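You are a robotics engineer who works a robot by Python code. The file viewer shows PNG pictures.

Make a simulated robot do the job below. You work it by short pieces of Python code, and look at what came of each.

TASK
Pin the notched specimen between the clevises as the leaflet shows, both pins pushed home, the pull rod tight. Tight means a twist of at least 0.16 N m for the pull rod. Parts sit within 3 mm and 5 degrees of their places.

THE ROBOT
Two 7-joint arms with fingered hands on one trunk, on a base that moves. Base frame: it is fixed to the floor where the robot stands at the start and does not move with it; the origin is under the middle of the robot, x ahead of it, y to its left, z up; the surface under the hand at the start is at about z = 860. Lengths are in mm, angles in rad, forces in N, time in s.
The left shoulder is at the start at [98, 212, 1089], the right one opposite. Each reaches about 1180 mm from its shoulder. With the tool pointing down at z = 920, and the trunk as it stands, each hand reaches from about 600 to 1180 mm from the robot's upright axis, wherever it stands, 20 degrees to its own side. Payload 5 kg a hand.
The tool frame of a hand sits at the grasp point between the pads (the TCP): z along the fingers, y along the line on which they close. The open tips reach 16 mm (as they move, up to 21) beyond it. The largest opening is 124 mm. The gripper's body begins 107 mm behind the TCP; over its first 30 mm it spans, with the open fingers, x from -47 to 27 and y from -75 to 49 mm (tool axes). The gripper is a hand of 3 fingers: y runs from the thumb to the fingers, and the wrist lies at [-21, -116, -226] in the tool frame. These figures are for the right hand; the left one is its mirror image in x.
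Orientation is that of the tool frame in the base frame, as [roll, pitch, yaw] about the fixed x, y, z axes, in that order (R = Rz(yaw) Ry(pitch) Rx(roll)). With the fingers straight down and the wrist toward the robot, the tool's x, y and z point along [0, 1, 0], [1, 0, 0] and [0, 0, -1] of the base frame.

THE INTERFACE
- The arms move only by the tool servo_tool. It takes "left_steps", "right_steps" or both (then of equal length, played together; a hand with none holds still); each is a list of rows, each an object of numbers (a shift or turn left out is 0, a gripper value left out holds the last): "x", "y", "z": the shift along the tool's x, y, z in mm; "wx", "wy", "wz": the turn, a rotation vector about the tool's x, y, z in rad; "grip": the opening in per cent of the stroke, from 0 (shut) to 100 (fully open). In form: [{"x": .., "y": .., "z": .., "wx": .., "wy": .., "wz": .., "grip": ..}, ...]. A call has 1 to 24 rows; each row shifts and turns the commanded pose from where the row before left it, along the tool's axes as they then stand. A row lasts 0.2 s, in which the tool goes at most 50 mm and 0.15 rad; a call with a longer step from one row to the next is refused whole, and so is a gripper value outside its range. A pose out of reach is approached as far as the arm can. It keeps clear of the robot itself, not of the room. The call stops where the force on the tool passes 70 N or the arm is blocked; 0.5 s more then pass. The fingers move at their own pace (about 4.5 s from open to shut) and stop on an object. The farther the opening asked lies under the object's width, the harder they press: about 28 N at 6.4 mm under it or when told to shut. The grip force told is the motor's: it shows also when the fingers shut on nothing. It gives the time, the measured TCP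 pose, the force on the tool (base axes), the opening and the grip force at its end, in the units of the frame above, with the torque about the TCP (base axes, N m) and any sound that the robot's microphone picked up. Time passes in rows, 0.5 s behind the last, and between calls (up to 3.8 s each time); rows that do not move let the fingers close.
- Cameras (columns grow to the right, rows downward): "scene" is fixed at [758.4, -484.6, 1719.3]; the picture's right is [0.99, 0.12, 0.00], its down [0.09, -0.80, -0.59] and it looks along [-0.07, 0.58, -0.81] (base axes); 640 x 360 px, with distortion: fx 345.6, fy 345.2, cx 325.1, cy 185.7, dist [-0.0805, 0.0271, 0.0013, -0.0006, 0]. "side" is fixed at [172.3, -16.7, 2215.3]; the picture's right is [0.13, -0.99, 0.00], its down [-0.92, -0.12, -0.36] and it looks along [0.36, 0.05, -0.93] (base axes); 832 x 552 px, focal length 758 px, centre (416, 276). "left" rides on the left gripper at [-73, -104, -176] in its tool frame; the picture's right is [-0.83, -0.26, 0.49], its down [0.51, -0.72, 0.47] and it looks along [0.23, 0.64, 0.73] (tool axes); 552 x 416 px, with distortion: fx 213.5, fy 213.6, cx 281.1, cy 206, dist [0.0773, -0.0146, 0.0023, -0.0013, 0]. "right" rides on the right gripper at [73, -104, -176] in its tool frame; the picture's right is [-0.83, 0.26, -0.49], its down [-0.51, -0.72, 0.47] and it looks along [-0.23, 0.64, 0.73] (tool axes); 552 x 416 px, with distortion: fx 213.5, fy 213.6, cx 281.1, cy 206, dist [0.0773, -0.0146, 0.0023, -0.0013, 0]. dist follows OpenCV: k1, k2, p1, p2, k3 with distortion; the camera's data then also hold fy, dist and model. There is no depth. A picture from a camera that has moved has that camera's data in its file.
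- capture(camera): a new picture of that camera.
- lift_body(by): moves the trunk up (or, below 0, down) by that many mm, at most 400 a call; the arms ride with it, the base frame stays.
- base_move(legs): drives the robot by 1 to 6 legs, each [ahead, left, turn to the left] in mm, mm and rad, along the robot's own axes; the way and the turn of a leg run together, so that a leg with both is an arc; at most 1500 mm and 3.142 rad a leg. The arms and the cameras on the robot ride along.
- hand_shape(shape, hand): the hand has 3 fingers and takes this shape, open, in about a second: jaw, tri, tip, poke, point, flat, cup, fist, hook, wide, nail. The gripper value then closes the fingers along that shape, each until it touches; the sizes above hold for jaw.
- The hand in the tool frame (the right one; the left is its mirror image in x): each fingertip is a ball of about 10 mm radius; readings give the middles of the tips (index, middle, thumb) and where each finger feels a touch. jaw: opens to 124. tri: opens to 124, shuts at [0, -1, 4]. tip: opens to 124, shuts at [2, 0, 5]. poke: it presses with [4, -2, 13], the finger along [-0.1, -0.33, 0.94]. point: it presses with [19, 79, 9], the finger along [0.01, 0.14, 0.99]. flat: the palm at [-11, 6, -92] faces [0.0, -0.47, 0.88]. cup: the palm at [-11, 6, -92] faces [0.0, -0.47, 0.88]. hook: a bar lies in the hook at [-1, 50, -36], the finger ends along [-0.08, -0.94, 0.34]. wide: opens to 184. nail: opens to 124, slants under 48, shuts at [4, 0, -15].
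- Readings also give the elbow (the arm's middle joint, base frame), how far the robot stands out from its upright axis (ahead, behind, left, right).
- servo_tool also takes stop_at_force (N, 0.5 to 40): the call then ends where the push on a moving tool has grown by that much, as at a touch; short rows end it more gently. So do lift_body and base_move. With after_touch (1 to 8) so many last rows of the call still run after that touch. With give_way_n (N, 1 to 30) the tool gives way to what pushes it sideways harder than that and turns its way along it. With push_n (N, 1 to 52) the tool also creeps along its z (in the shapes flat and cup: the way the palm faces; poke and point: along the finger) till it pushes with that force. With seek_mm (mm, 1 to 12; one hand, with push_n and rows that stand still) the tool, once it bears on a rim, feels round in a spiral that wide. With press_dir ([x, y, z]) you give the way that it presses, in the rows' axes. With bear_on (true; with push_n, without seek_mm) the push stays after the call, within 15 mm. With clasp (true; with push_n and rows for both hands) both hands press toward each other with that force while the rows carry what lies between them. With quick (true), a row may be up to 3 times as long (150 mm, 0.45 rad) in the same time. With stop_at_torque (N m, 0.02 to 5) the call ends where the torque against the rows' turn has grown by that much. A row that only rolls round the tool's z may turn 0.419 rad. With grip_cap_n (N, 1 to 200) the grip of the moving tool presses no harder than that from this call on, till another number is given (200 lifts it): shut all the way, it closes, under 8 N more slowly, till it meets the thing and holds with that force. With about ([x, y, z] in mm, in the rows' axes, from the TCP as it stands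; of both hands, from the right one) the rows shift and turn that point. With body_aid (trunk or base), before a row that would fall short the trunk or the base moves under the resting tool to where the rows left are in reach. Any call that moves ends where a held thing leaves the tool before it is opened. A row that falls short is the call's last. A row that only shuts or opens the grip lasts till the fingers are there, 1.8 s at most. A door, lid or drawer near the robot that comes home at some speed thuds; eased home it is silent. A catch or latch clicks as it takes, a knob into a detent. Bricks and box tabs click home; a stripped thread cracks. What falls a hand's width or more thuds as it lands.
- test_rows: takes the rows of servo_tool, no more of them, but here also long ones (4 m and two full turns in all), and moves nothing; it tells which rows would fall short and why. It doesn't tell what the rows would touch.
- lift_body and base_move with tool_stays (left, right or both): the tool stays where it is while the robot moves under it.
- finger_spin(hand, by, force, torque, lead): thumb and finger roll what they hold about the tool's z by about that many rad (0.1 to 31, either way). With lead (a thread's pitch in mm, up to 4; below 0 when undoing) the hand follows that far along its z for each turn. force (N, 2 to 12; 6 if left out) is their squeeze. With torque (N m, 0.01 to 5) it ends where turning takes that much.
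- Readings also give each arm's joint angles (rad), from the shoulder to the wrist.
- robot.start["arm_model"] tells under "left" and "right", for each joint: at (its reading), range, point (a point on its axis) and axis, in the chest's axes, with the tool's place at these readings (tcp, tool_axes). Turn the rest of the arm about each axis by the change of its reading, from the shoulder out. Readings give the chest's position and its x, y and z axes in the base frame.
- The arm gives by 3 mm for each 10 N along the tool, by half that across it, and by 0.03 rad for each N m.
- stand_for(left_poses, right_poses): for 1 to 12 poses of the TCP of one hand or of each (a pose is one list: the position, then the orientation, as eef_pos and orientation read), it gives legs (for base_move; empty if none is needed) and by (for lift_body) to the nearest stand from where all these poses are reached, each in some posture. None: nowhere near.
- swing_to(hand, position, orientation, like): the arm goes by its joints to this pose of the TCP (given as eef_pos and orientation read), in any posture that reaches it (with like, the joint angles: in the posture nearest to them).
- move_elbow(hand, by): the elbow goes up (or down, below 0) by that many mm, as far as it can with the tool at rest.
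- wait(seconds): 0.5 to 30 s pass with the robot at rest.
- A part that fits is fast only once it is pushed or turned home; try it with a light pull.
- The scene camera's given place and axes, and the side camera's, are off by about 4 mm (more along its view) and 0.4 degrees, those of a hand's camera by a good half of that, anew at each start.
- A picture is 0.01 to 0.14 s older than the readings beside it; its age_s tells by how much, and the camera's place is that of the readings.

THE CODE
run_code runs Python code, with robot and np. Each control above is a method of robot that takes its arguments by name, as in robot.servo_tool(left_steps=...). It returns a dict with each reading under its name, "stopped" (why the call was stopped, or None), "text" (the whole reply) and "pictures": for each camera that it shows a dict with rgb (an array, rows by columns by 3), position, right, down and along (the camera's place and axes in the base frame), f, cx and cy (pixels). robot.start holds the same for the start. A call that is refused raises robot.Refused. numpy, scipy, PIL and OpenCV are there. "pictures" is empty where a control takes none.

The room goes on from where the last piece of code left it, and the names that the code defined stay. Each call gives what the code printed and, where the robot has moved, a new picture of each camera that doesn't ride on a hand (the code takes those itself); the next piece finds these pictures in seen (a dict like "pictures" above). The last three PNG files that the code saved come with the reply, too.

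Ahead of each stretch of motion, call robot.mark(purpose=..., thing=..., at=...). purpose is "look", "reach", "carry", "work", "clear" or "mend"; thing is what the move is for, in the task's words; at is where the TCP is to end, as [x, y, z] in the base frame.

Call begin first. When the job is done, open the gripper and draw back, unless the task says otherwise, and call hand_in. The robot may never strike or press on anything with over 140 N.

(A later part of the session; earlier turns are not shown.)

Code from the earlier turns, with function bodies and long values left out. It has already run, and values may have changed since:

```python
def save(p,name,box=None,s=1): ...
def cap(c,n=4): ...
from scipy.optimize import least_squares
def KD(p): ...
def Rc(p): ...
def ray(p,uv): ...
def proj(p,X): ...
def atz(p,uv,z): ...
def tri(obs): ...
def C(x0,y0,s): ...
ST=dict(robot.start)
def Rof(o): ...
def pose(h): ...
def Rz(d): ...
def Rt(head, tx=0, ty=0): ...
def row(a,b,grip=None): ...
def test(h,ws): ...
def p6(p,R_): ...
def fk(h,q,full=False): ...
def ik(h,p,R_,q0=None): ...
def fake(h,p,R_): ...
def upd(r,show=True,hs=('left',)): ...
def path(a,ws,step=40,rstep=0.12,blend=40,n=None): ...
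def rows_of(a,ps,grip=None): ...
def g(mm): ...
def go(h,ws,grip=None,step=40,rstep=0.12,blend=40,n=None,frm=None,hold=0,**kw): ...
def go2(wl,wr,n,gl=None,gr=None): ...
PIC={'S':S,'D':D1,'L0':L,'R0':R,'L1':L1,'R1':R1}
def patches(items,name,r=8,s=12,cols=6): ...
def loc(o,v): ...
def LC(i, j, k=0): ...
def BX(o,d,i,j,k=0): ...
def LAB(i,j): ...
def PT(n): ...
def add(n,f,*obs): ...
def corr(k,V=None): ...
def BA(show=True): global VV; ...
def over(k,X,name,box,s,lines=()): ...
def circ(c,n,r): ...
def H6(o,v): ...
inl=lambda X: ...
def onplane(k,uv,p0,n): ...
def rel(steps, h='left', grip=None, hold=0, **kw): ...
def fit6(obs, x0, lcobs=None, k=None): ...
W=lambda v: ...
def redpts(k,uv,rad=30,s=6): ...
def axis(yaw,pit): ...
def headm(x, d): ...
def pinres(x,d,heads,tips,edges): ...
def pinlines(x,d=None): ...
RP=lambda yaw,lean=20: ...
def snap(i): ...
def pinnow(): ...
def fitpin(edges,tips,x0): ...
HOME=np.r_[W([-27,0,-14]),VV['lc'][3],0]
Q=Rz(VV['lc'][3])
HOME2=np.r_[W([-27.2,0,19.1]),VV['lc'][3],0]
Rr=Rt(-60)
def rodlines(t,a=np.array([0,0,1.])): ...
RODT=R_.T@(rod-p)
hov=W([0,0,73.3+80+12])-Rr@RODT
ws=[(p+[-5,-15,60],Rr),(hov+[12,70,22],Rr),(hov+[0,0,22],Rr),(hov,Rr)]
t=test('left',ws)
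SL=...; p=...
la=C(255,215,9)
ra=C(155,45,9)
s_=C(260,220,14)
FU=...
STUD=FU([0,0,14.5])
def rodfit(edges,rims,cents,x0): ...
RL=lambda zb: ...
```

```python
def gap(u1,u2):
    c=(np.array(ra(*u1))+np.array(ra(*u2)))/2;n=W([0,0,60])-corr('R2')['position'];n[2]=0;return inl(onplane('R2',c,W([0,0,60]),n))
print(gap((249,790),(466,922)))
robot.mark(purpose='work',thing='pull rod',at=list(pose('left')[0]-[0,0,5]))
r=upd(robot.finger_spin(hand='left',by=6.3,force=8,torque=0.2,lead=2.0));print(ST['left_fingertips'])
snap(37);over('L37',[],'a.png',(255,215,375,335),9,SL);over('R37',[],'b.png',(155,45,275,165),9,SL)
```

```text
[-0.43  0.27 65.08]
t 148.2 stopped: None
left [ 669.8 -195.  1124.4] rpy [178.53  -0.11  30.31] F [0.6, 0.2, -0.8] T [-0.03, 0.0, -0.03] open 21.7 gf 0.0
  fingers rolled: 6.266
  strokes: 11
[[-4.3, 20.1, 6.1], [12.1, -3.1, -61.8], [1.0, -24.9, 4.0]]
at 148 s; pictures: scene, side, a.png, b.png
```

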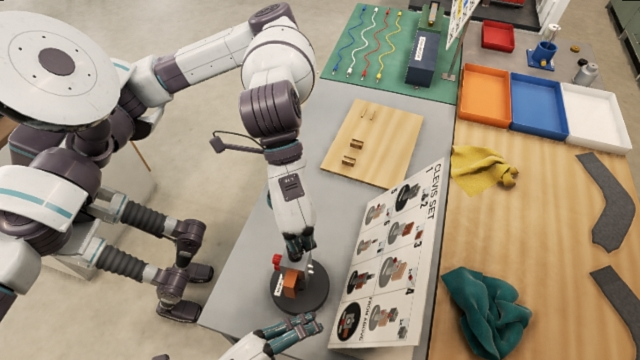

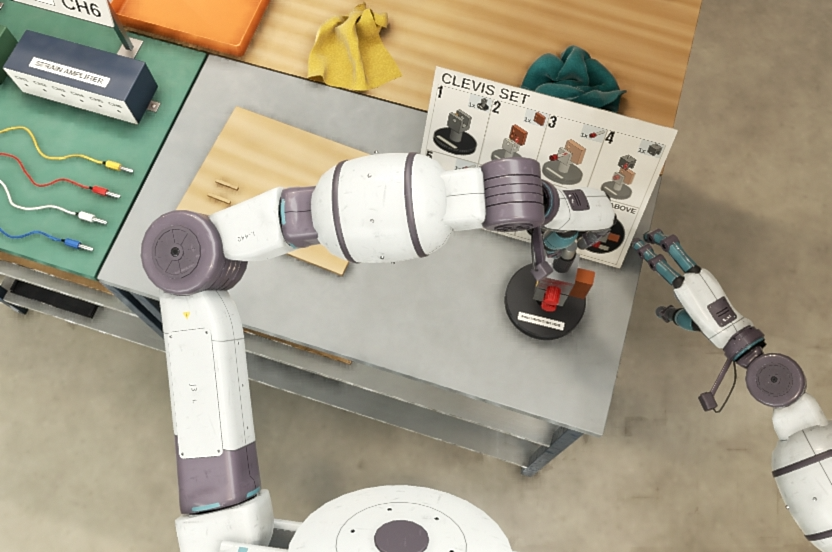

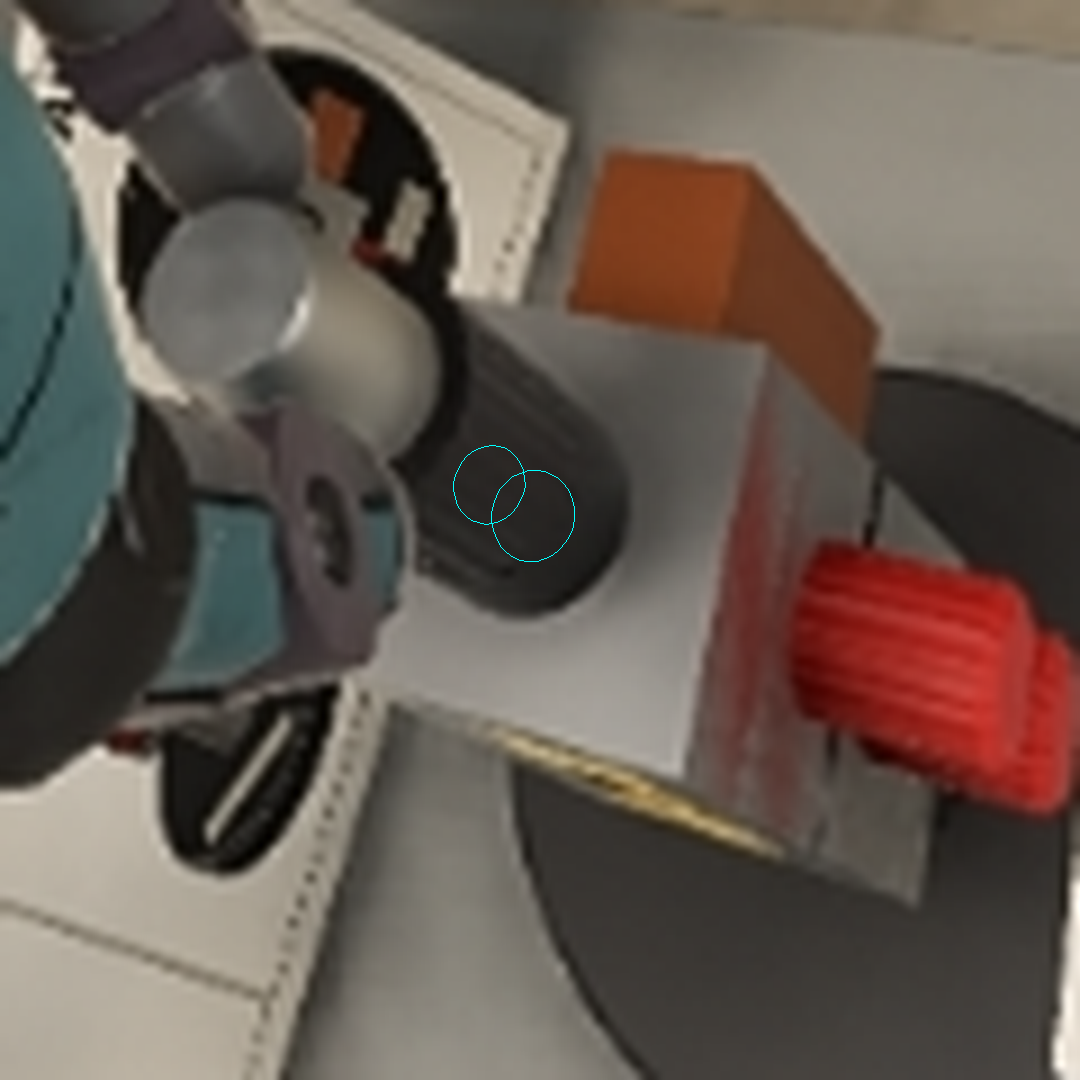

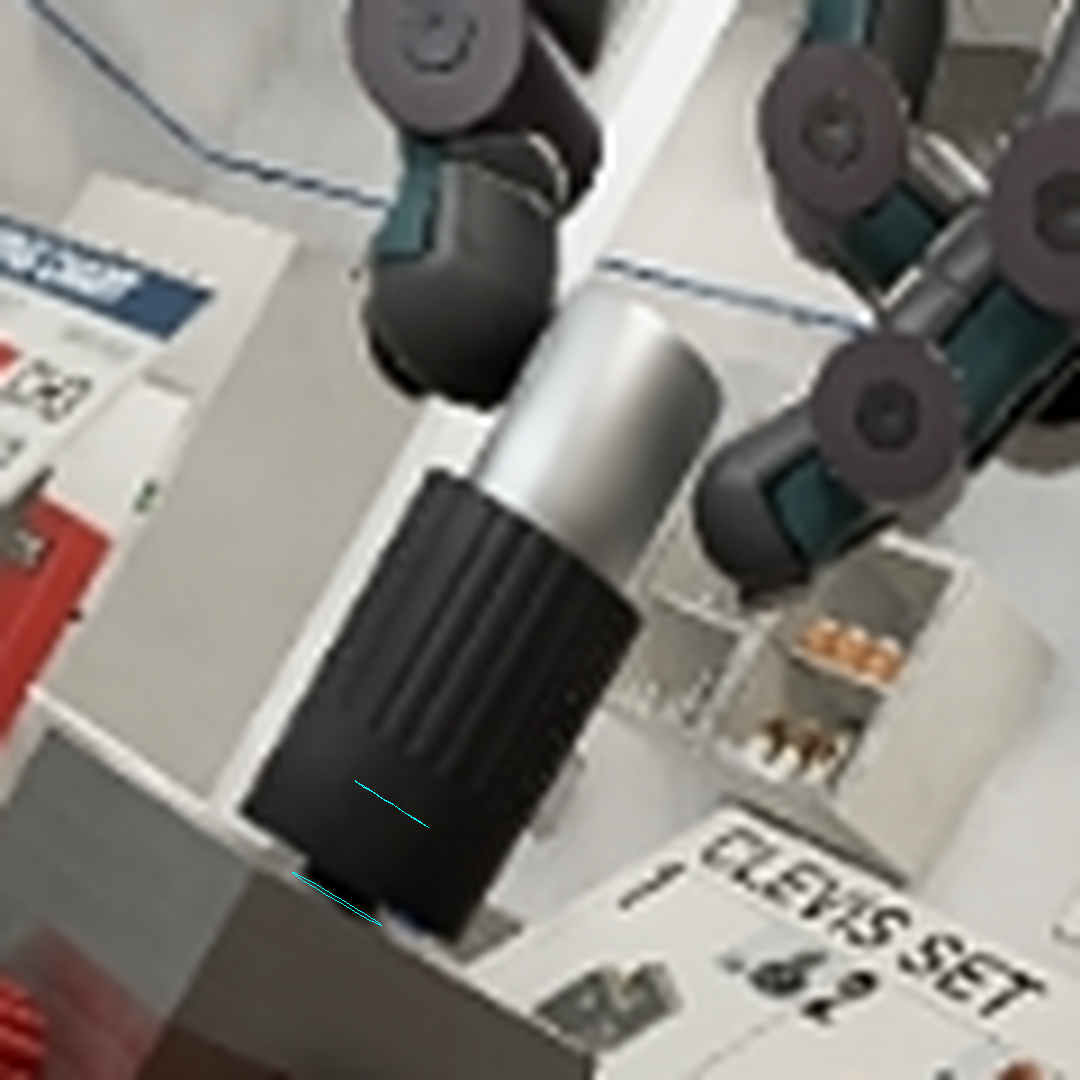

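```python
print(gap((237,811),(454,943)))
r=upd(robot.finger_spin(hand='left',by=12,force=10,torque=0.2,lead=3.0));print(r['text'])
snap(38);over('L38',[],'a.png',(255,215,375,335),9,SL);over('R38',[],'b.png',(155,45,275,165),9,SL)
```

```text
[-0.43  0.26 61.88]
t 221.7 stopped: it turns too hard, or the strokes slip, at about 0.19 N m
left [ 666.2 -198.2 1120.7] rpy [179.05  -1.26 -45.21] F [-0.4, -0.5, 1.0] T [0.01, -0.01, 0.01] open 49.4 gf 0.1
  left_mean force: [0.04, -0.01, 0.49]
  right_mean force: [0.01, 0.11, -0.06]
  fingers rolled: 11.135
  strokes: 20
clock: 221.7
left_eef_pos: [666.2, -198.2, 1120.7]
left_orientation: [3.125, -0.022, -0.789]
left_wrist_force: [-0.4, -0.5, 1.0]
left_mean force: [0.04, -0.01, 0.49]
left_torque: [0.01, -0.01, 0.01]
left_opening: 49.4
left_finger_force: 0.1
left_shape: tip
left_fingertips: [[-0.7, 34.4, 5.3], [13.3, -5.6, -56.7], [-0.2, -35.7, 3.8]]
left_joint angles: [2.286, 0.091, -1.119, 1.253, 2.115, -1.707, -1.012]
left_elbow: [575.9, 224.7, 1148.5]
right_eef_pos: [680.5, -355.4, 1009.5]
right_orientation: [2.357, -0.005, 2.235]
right_wrist_force: [-0.8, -0.4, -0.5]
right_mean force: [0.01, 0.11, -0.06]
right_torque: [0.01, 0.01, 0.02]
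right_opening: 123.9
right_finger_force: 0.2
right_shape: jaw
right_fingertips: [[9.4, 70.9, 4.1], [-15.9, 71.8, 4.5], [0.0, -72.2, 2.0]]
right_joint angles: [1.909, 1.655, -1.311, 2.128, 2.63, -0.218, -1.065]
right_elbow: [93.4, -688.6, 1102.2]
trunk travel left (down, up): [-281.0, 283.0]
robot x, y, heading: [0.6, 1.8, -0.003]
stands out: [828.0, 296.0, 315.0, 770.0]
chest position: [81.4, 0.3, 1103.0]
chest axes: [[0.8101, 0.0, -0.5863], [0.0, 1.0, 0.0], [0.5863, 0.0, 0.8101]]
fingers rolled: 11.135
strokes: 20
stopped: it turns too hard, or the strokes slip, at about 0.19 N m
at 222 s; pictures: scene, side, a.png, b.png
```

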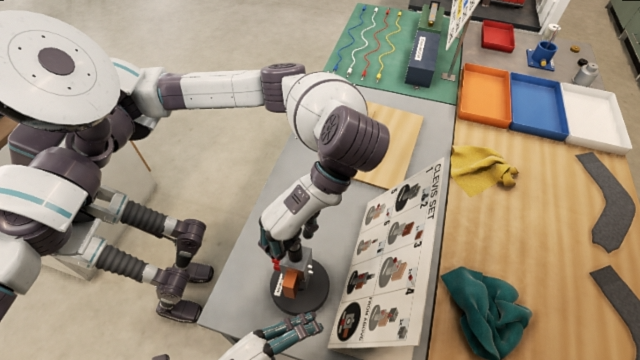

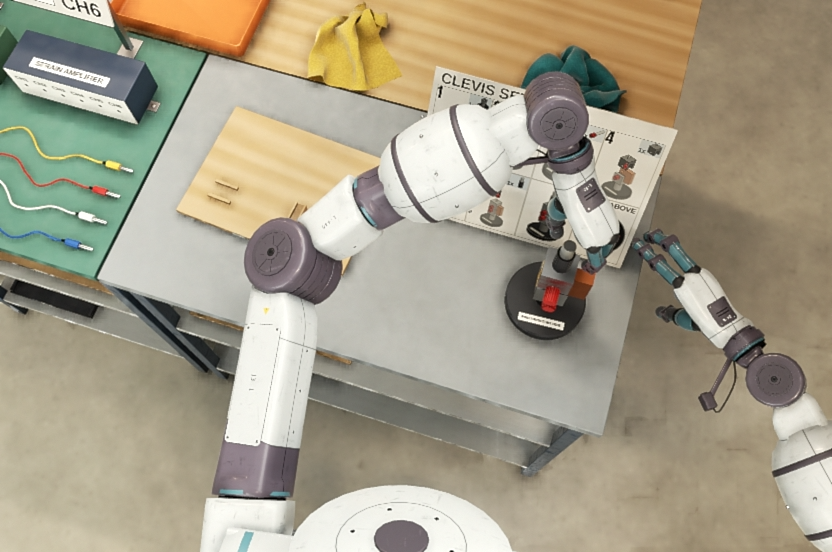

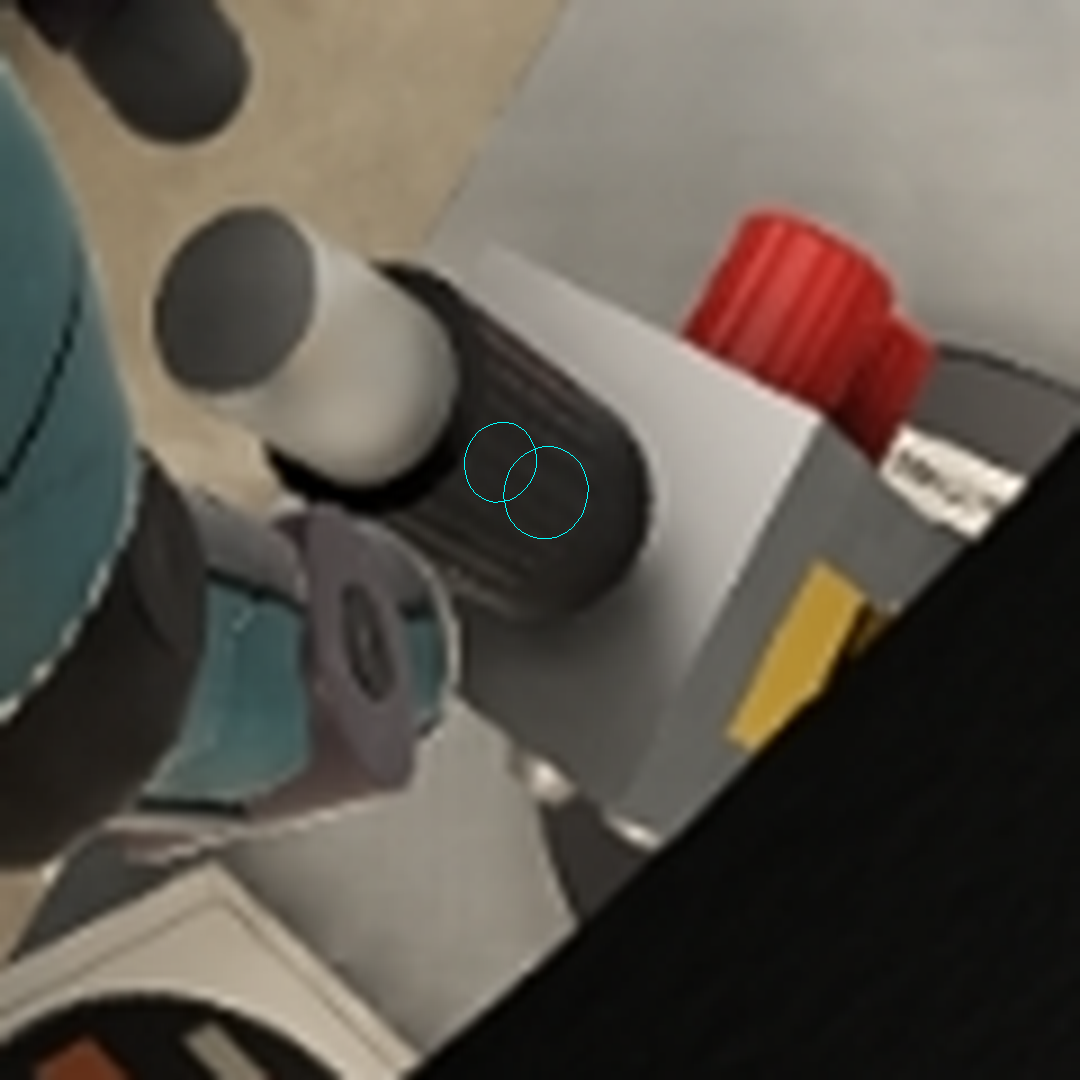

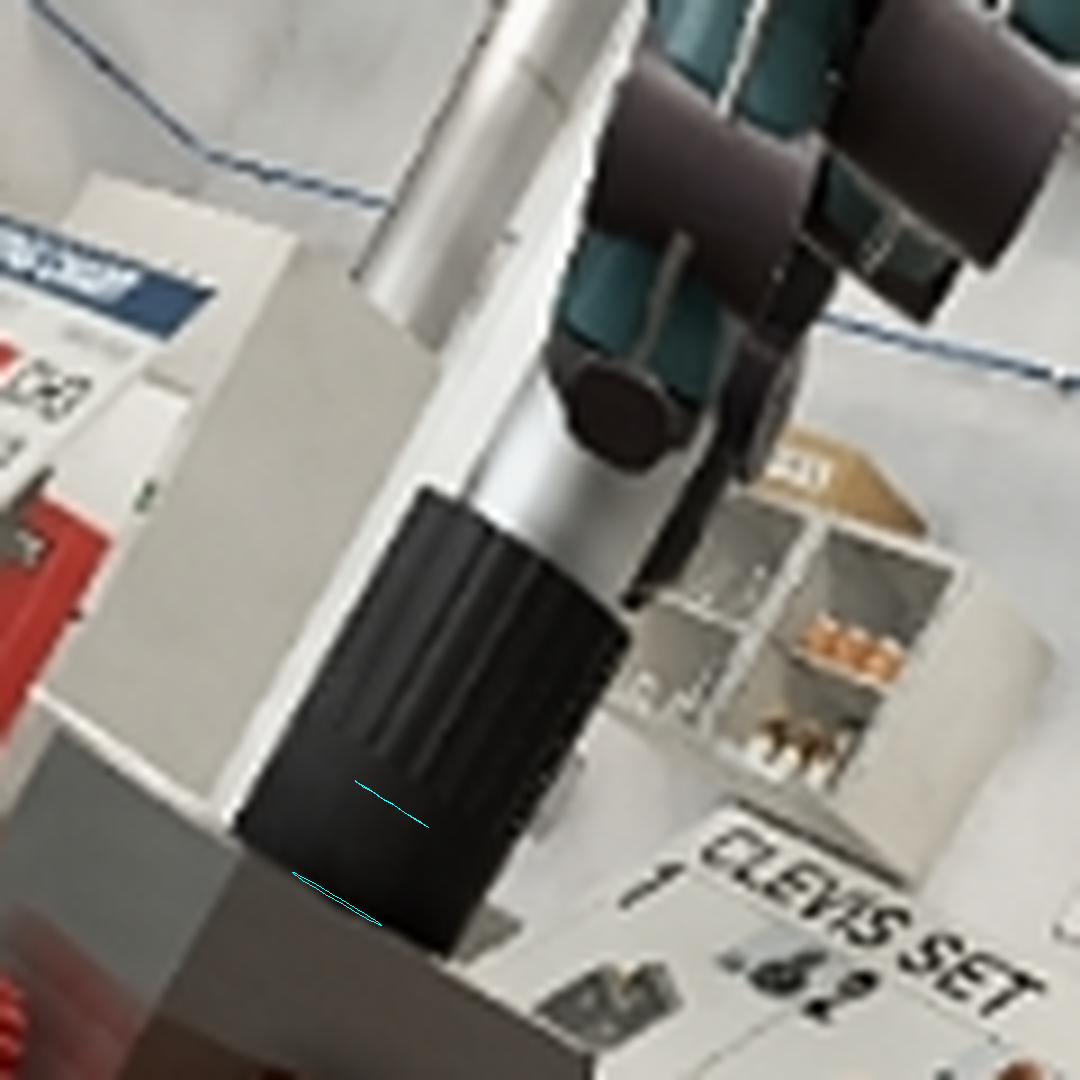

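```python
p,R_=pose('left')
top=atz(corr('L38'),la(235,300),W([0,0,138.8])[2]);print(inl(top),R_.T@(top-p),inl(p))
Rk=Rt(-60);ax=W([-.2,-.3,0]);pk_=ax+[0,0,58.8+50-8]-Rk@[1.5,0,0]
robot.mark(purpose='reach',thing='pull rod',at=list(pk_))
ws=[(pk_+[0,0,58],Rk)]
t=test('left',ws+[(pk_,Rk),(pk_,Rt(-100))])
if 'every row' in t['text']:
    go('left',ws,rstep=.13)
    upd(robot.hand_shape(shape='tri',hand='left'));print(ST['left_fingertips'])
    go('left',[(pk_,Rk)],grip=g(46),step=6,stop_at_force=6,hold=1);print(ST['left_fingertips'])
    snap(39);p,R_=pose('left');T=[p+R_@f for f in ST['left_fingertips']]
    over('L39',T,'a.png',(235,195,355,315),8,RL(58.8));over('R39',[],'b.png',(135,45,275,185),8,SL)
```

```text
[  1.12   0.47 138.8 ] [-2.19 -4.72 -9.21] [ -0.01  -4.84 129.72]
every row is in reach
left fingertips at the last pose, as now bent (base frame): [[659.0, -229.0, 1088.0], [679.0, -193.0, 1150.0], [671.0, -160.0, 1089.0]]
t 224.4 stopped: None
left [ 665.3 -195.8 1150.2] rpy [179.97   0.17  30.02] F [-1.1, 0.0, -1.1] T [-0.01, 0.01, 0.0] open 49.2 gf 0.1
  left joints allow a turn about the tool's z of: [2.094, -2.443]
  err [ 0.03 -1.38  0.42] [-0.12  0.13  0.02]
t 225.3 stopped: None
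left [ 665.8 -196.  1150. ] rpy [179.97  -0.06  29.79] F [-0.4, -0.1, -0.2] T [0.0, 0.03, -0.02] open 114.2 gf 0.1
[[-11.5, 71.0, 4.0], [12.4, 65.8, 5.4], [-0.6, -72.2, 3.2]]
t 228.4 stopped: None
left [ 663.1 -192.6 1092.6] rpy [179.97   0.06  30.31] F [0.2, -1.1, 0.3] T [0.01, 0.02, 0.01] open 46.2 gf 0.0
  left joints allow a turn about the tool's z of: [2.793, -2.967]
  err [-2.17  1.82  0.82] [-0.06  0.03  0.31]
[[-11.6, 33.4, 4.9], [11.9, 32.6, 5.0], [0.3, -34.2, 3.8]]
at 228 s; pictures: scene, side, a.png, b.png
```

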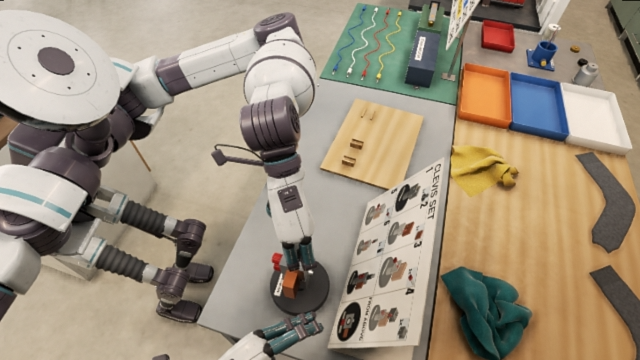

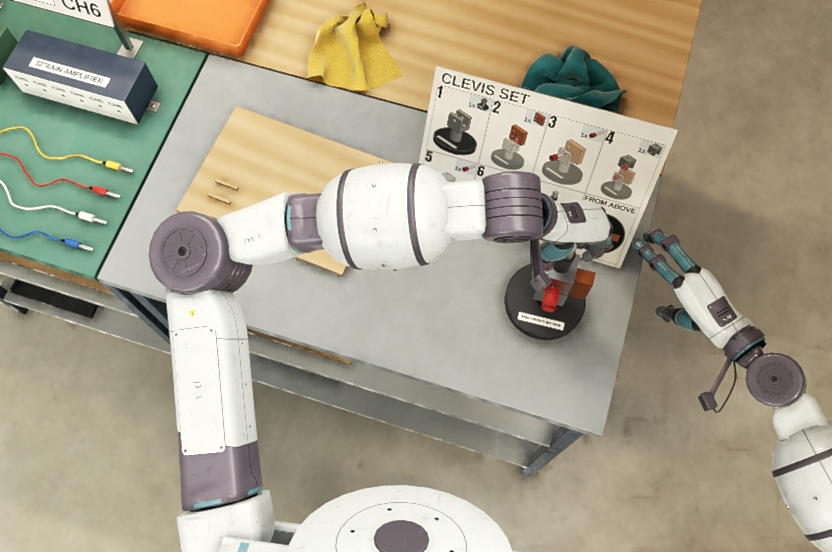

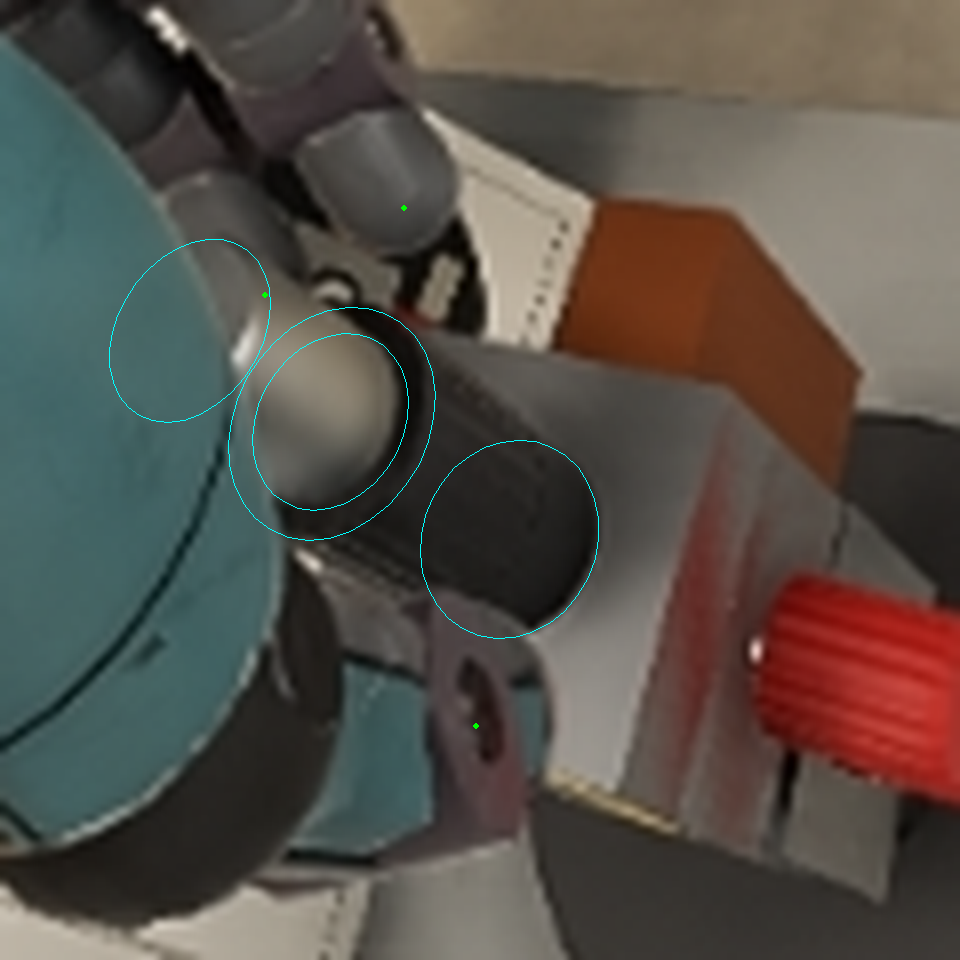

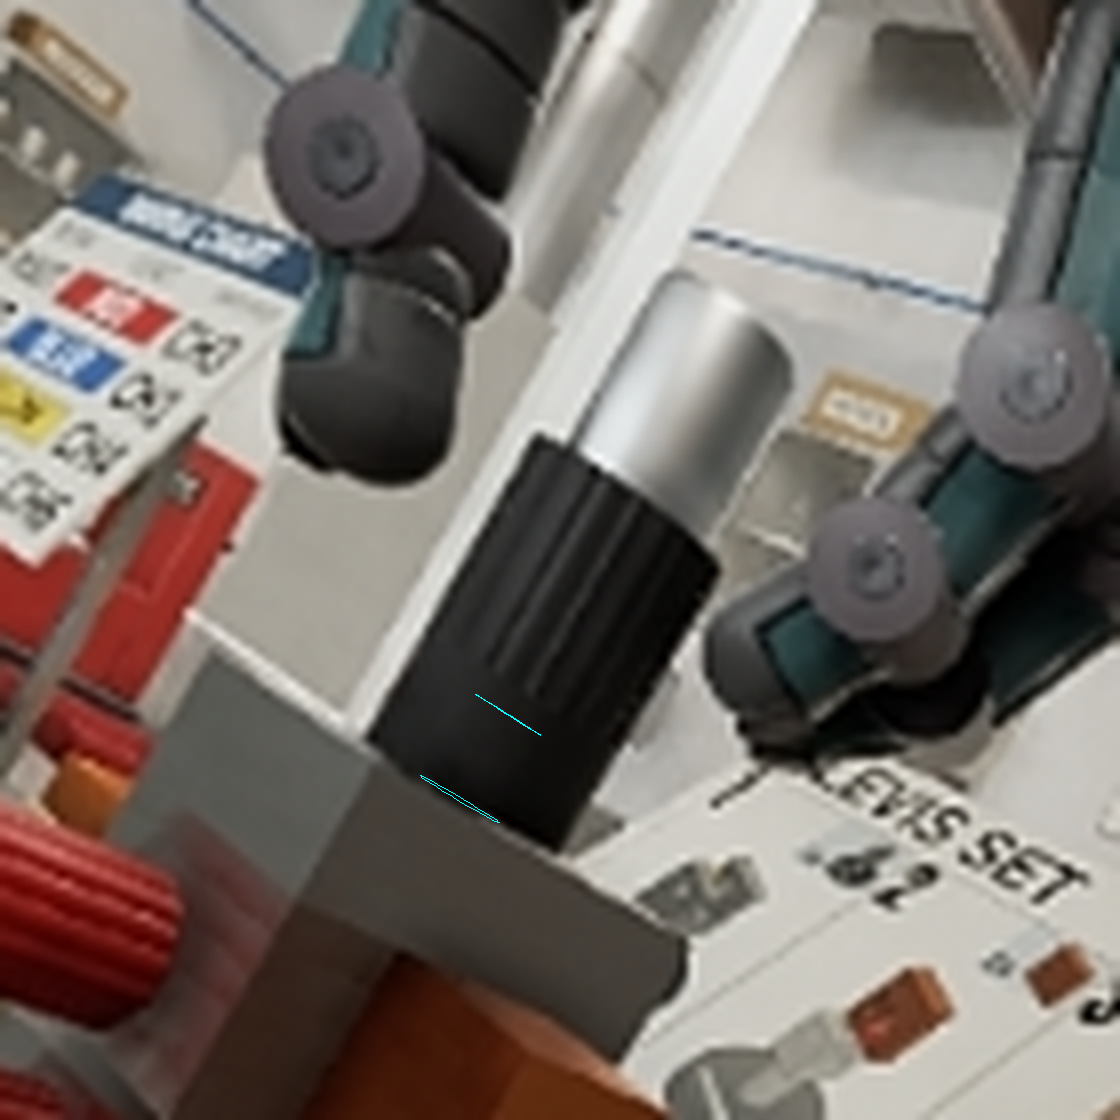

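```python
p,R_=pose('left');print(R_.T@(W([-.3,-.1,100])-p),R_.T@(PIC['L39']['position']-p))
robot.mark(purpose='work',thing='pull rod',at=list(p+R_@[3,1.7,1]))
upd(robot.servo_tool(left_steps=[{'x':3,'y':1.7,'z':1},{'grip':0}],grip_cap_n=26));print(ST['left_fingertips'])
snap(40);over('R40',[],'a.png',(135,45,275,185),8,SL)
if np.linalg.norm(ST['left_mean force'])<5:
    upd(robot.servo_tool(left_steps=[{'wz':0.02}]*20,stop_at_torque=0.22));print(ST['left_fingertips'])
    snap(41);over('R41',[],'b.png',(135,45,275,185),8,SL)
```

```text
[2.5  2.46 1.62] [ -73.68 -102.63 -177.69]
t 230.5 stopped: None
left [ 667.4 -192.1 1091.1] rpy [179.97   0.06  30.31] F [-2.1, 2.4, -0.6] T [0.04, 0.03, 0.0] open 20.8 gf 26.3
  left_touch: [[-7.7, 12.2, 4.5], [8.3, 12.7, 4.5], [0.4, -15.0, 3.0]]
  left joints allow a turn about the tool's z of: [2.793, -2.967]
[[-12.8, 18.2, 4.0], [13.1, 17.6, 4.1], [-0.8, -21.9, 3.3]]
t 234.1 stopped: stopped in row 10 (left hand): the torque grew by the amount asked; the commanded pose is now the measured one
left [ 667.1 -192.5 1090. ] rpy [179.97   0.    20.28] F [-1.8, 1.6, -0.5] T [-0.01, 0.05, 0.25] open 19.8 gf 25.8
  left_touch: [[-8.1, 13.3, 5.0], [7.7, 12.3, 4.8], [-2.9, -13.2, 3.0]]
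  left joints allow a turn about the tool's z of: [2.618, -3.142]
  stopped in row 10 (left hand): the torque grew by the amount asked; the commanded pose is now the measured one
[[-11.5, 19.0, 4.8], [13.2, 16.9, 3.2], [-1.7, -21.7, 2.9]]
at 234 s; pictures: scene, side, a.png, b.png
```

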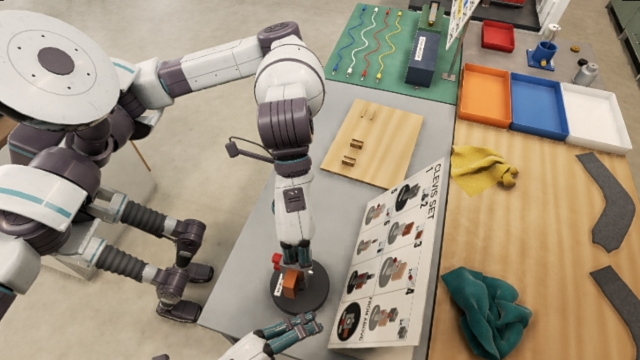

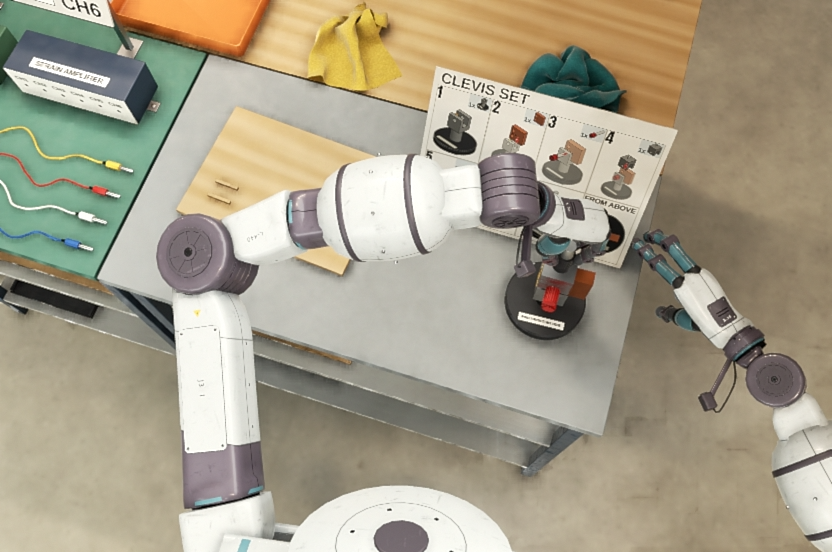

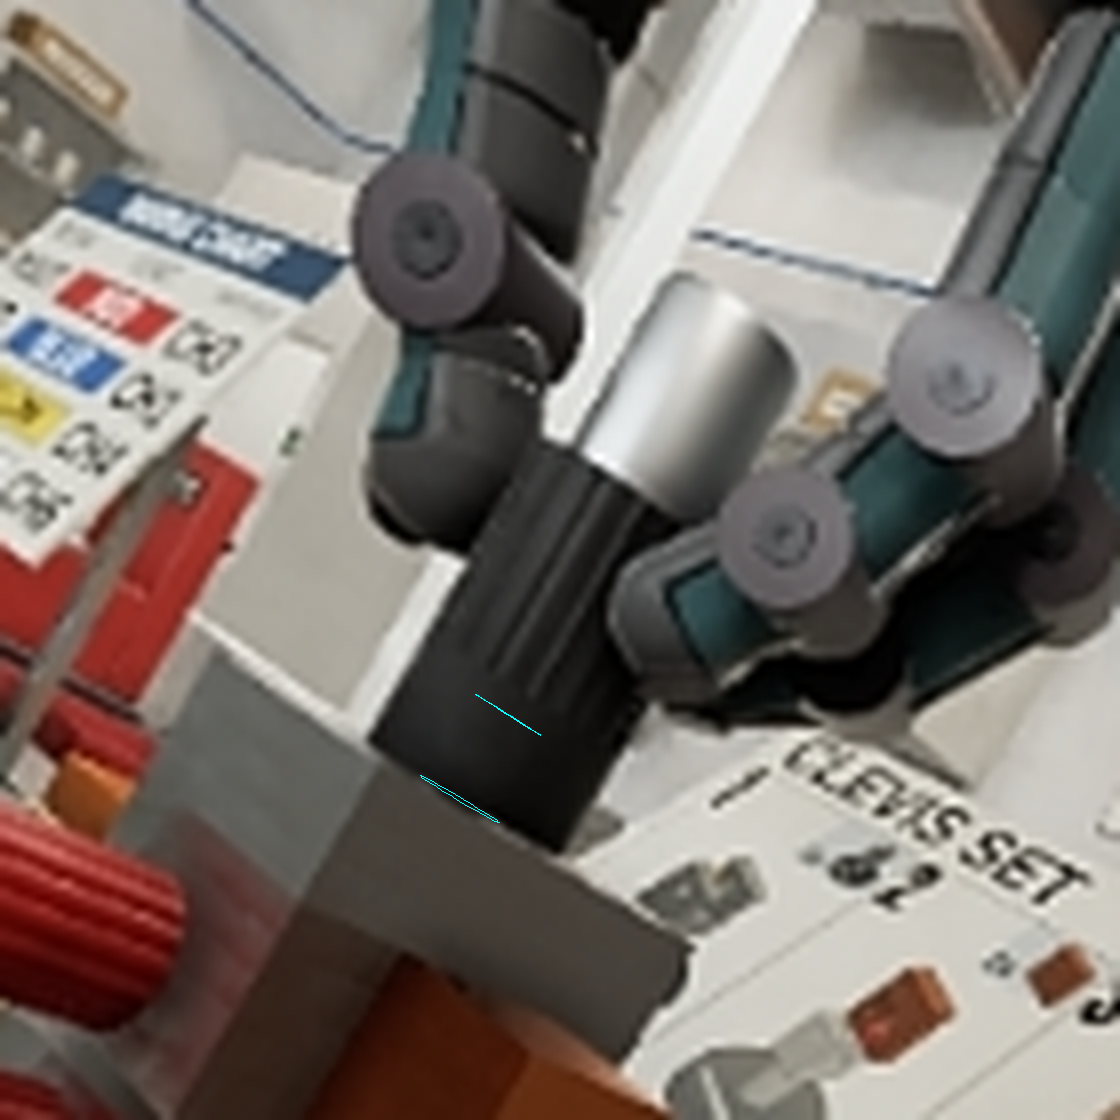

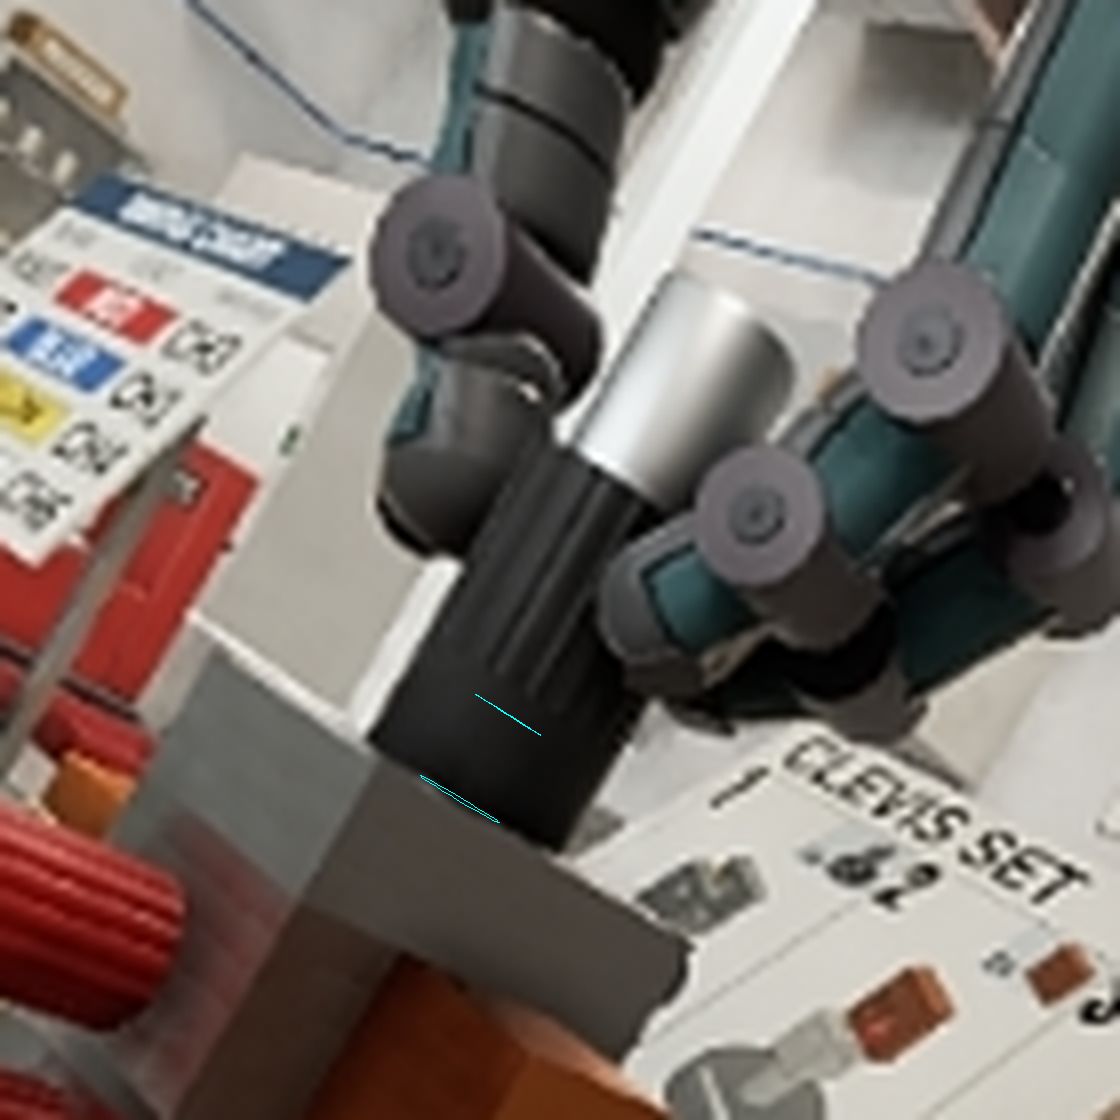

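```python
upd(robot.wait(seconds=.5))
robot.mark(purpose='clear',thing='pull rod',at=list(pose('left')[0]+[0,0,70]))
upd(robot.servo_tool(left_steps=[{'grip':g(52)}]))
snap(42)
over('R42',[],'a.png',(90,125,180,215),12,pinlines(HOME2)[:2]+pinlines(HOME)[:2]);over('R30',[],'b.png',(90,125,180,215),12,pinlines(HOME2)[:2]+pinlines(HOME)[:2]);save(PIC['L42'],'c.png',(290,225,380,315),12)
for k in ['R30','R42']:
    for nm,uv in [('up',(139,159)),('low',(124,186))]:
        a=PIC[k]['rgb'].astype(float);pts=redpts(k,uv,24);print(k,nm,pts[:,0].min(),pts[:,1].min())
```

```text
t 234.6 stopped: None
left [ 667.1 -192.5 1089.9] rpy [179.97   0.    20.28] F [-0.4, 1.7, -0.1] T [-0.01, 0.04, 0.26] open 19.7 gf 26.3
  left_mean force: [-0.79, 1.56, 0.11]
  left_touch: [[-8.1, 12.4, 5.1], [8.0, 11.8, 4.2], [-2.4, -13.3, 2.9]]
  right_mean force: [0.23, 0.08, 0.0]
t 236.1 stopped: None
left [ 667.1 -193.  1090. ] rpy [179.97  -0.06  19.77] F [0.7, 0.1, -0.6] T [0.01, 0.0, 0.02] open 50.8 gf 0.1
  left_mean force: [0.11, 0.45, -0.15]
  right_mean force: [-0.09, -0.23, 0.24]
  left joints allow a turn about the tool's z of: [2.618, -3.142]
R30 up 120.08333349227905 144.75
R30 low 103.75 173.0833330154419
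R42 up 117.91666674613953 143.5833330154419
R42 low 102.75 172.5833330154419
at 236 s; pictures: scene, side, a.png, b.png, c.png
```

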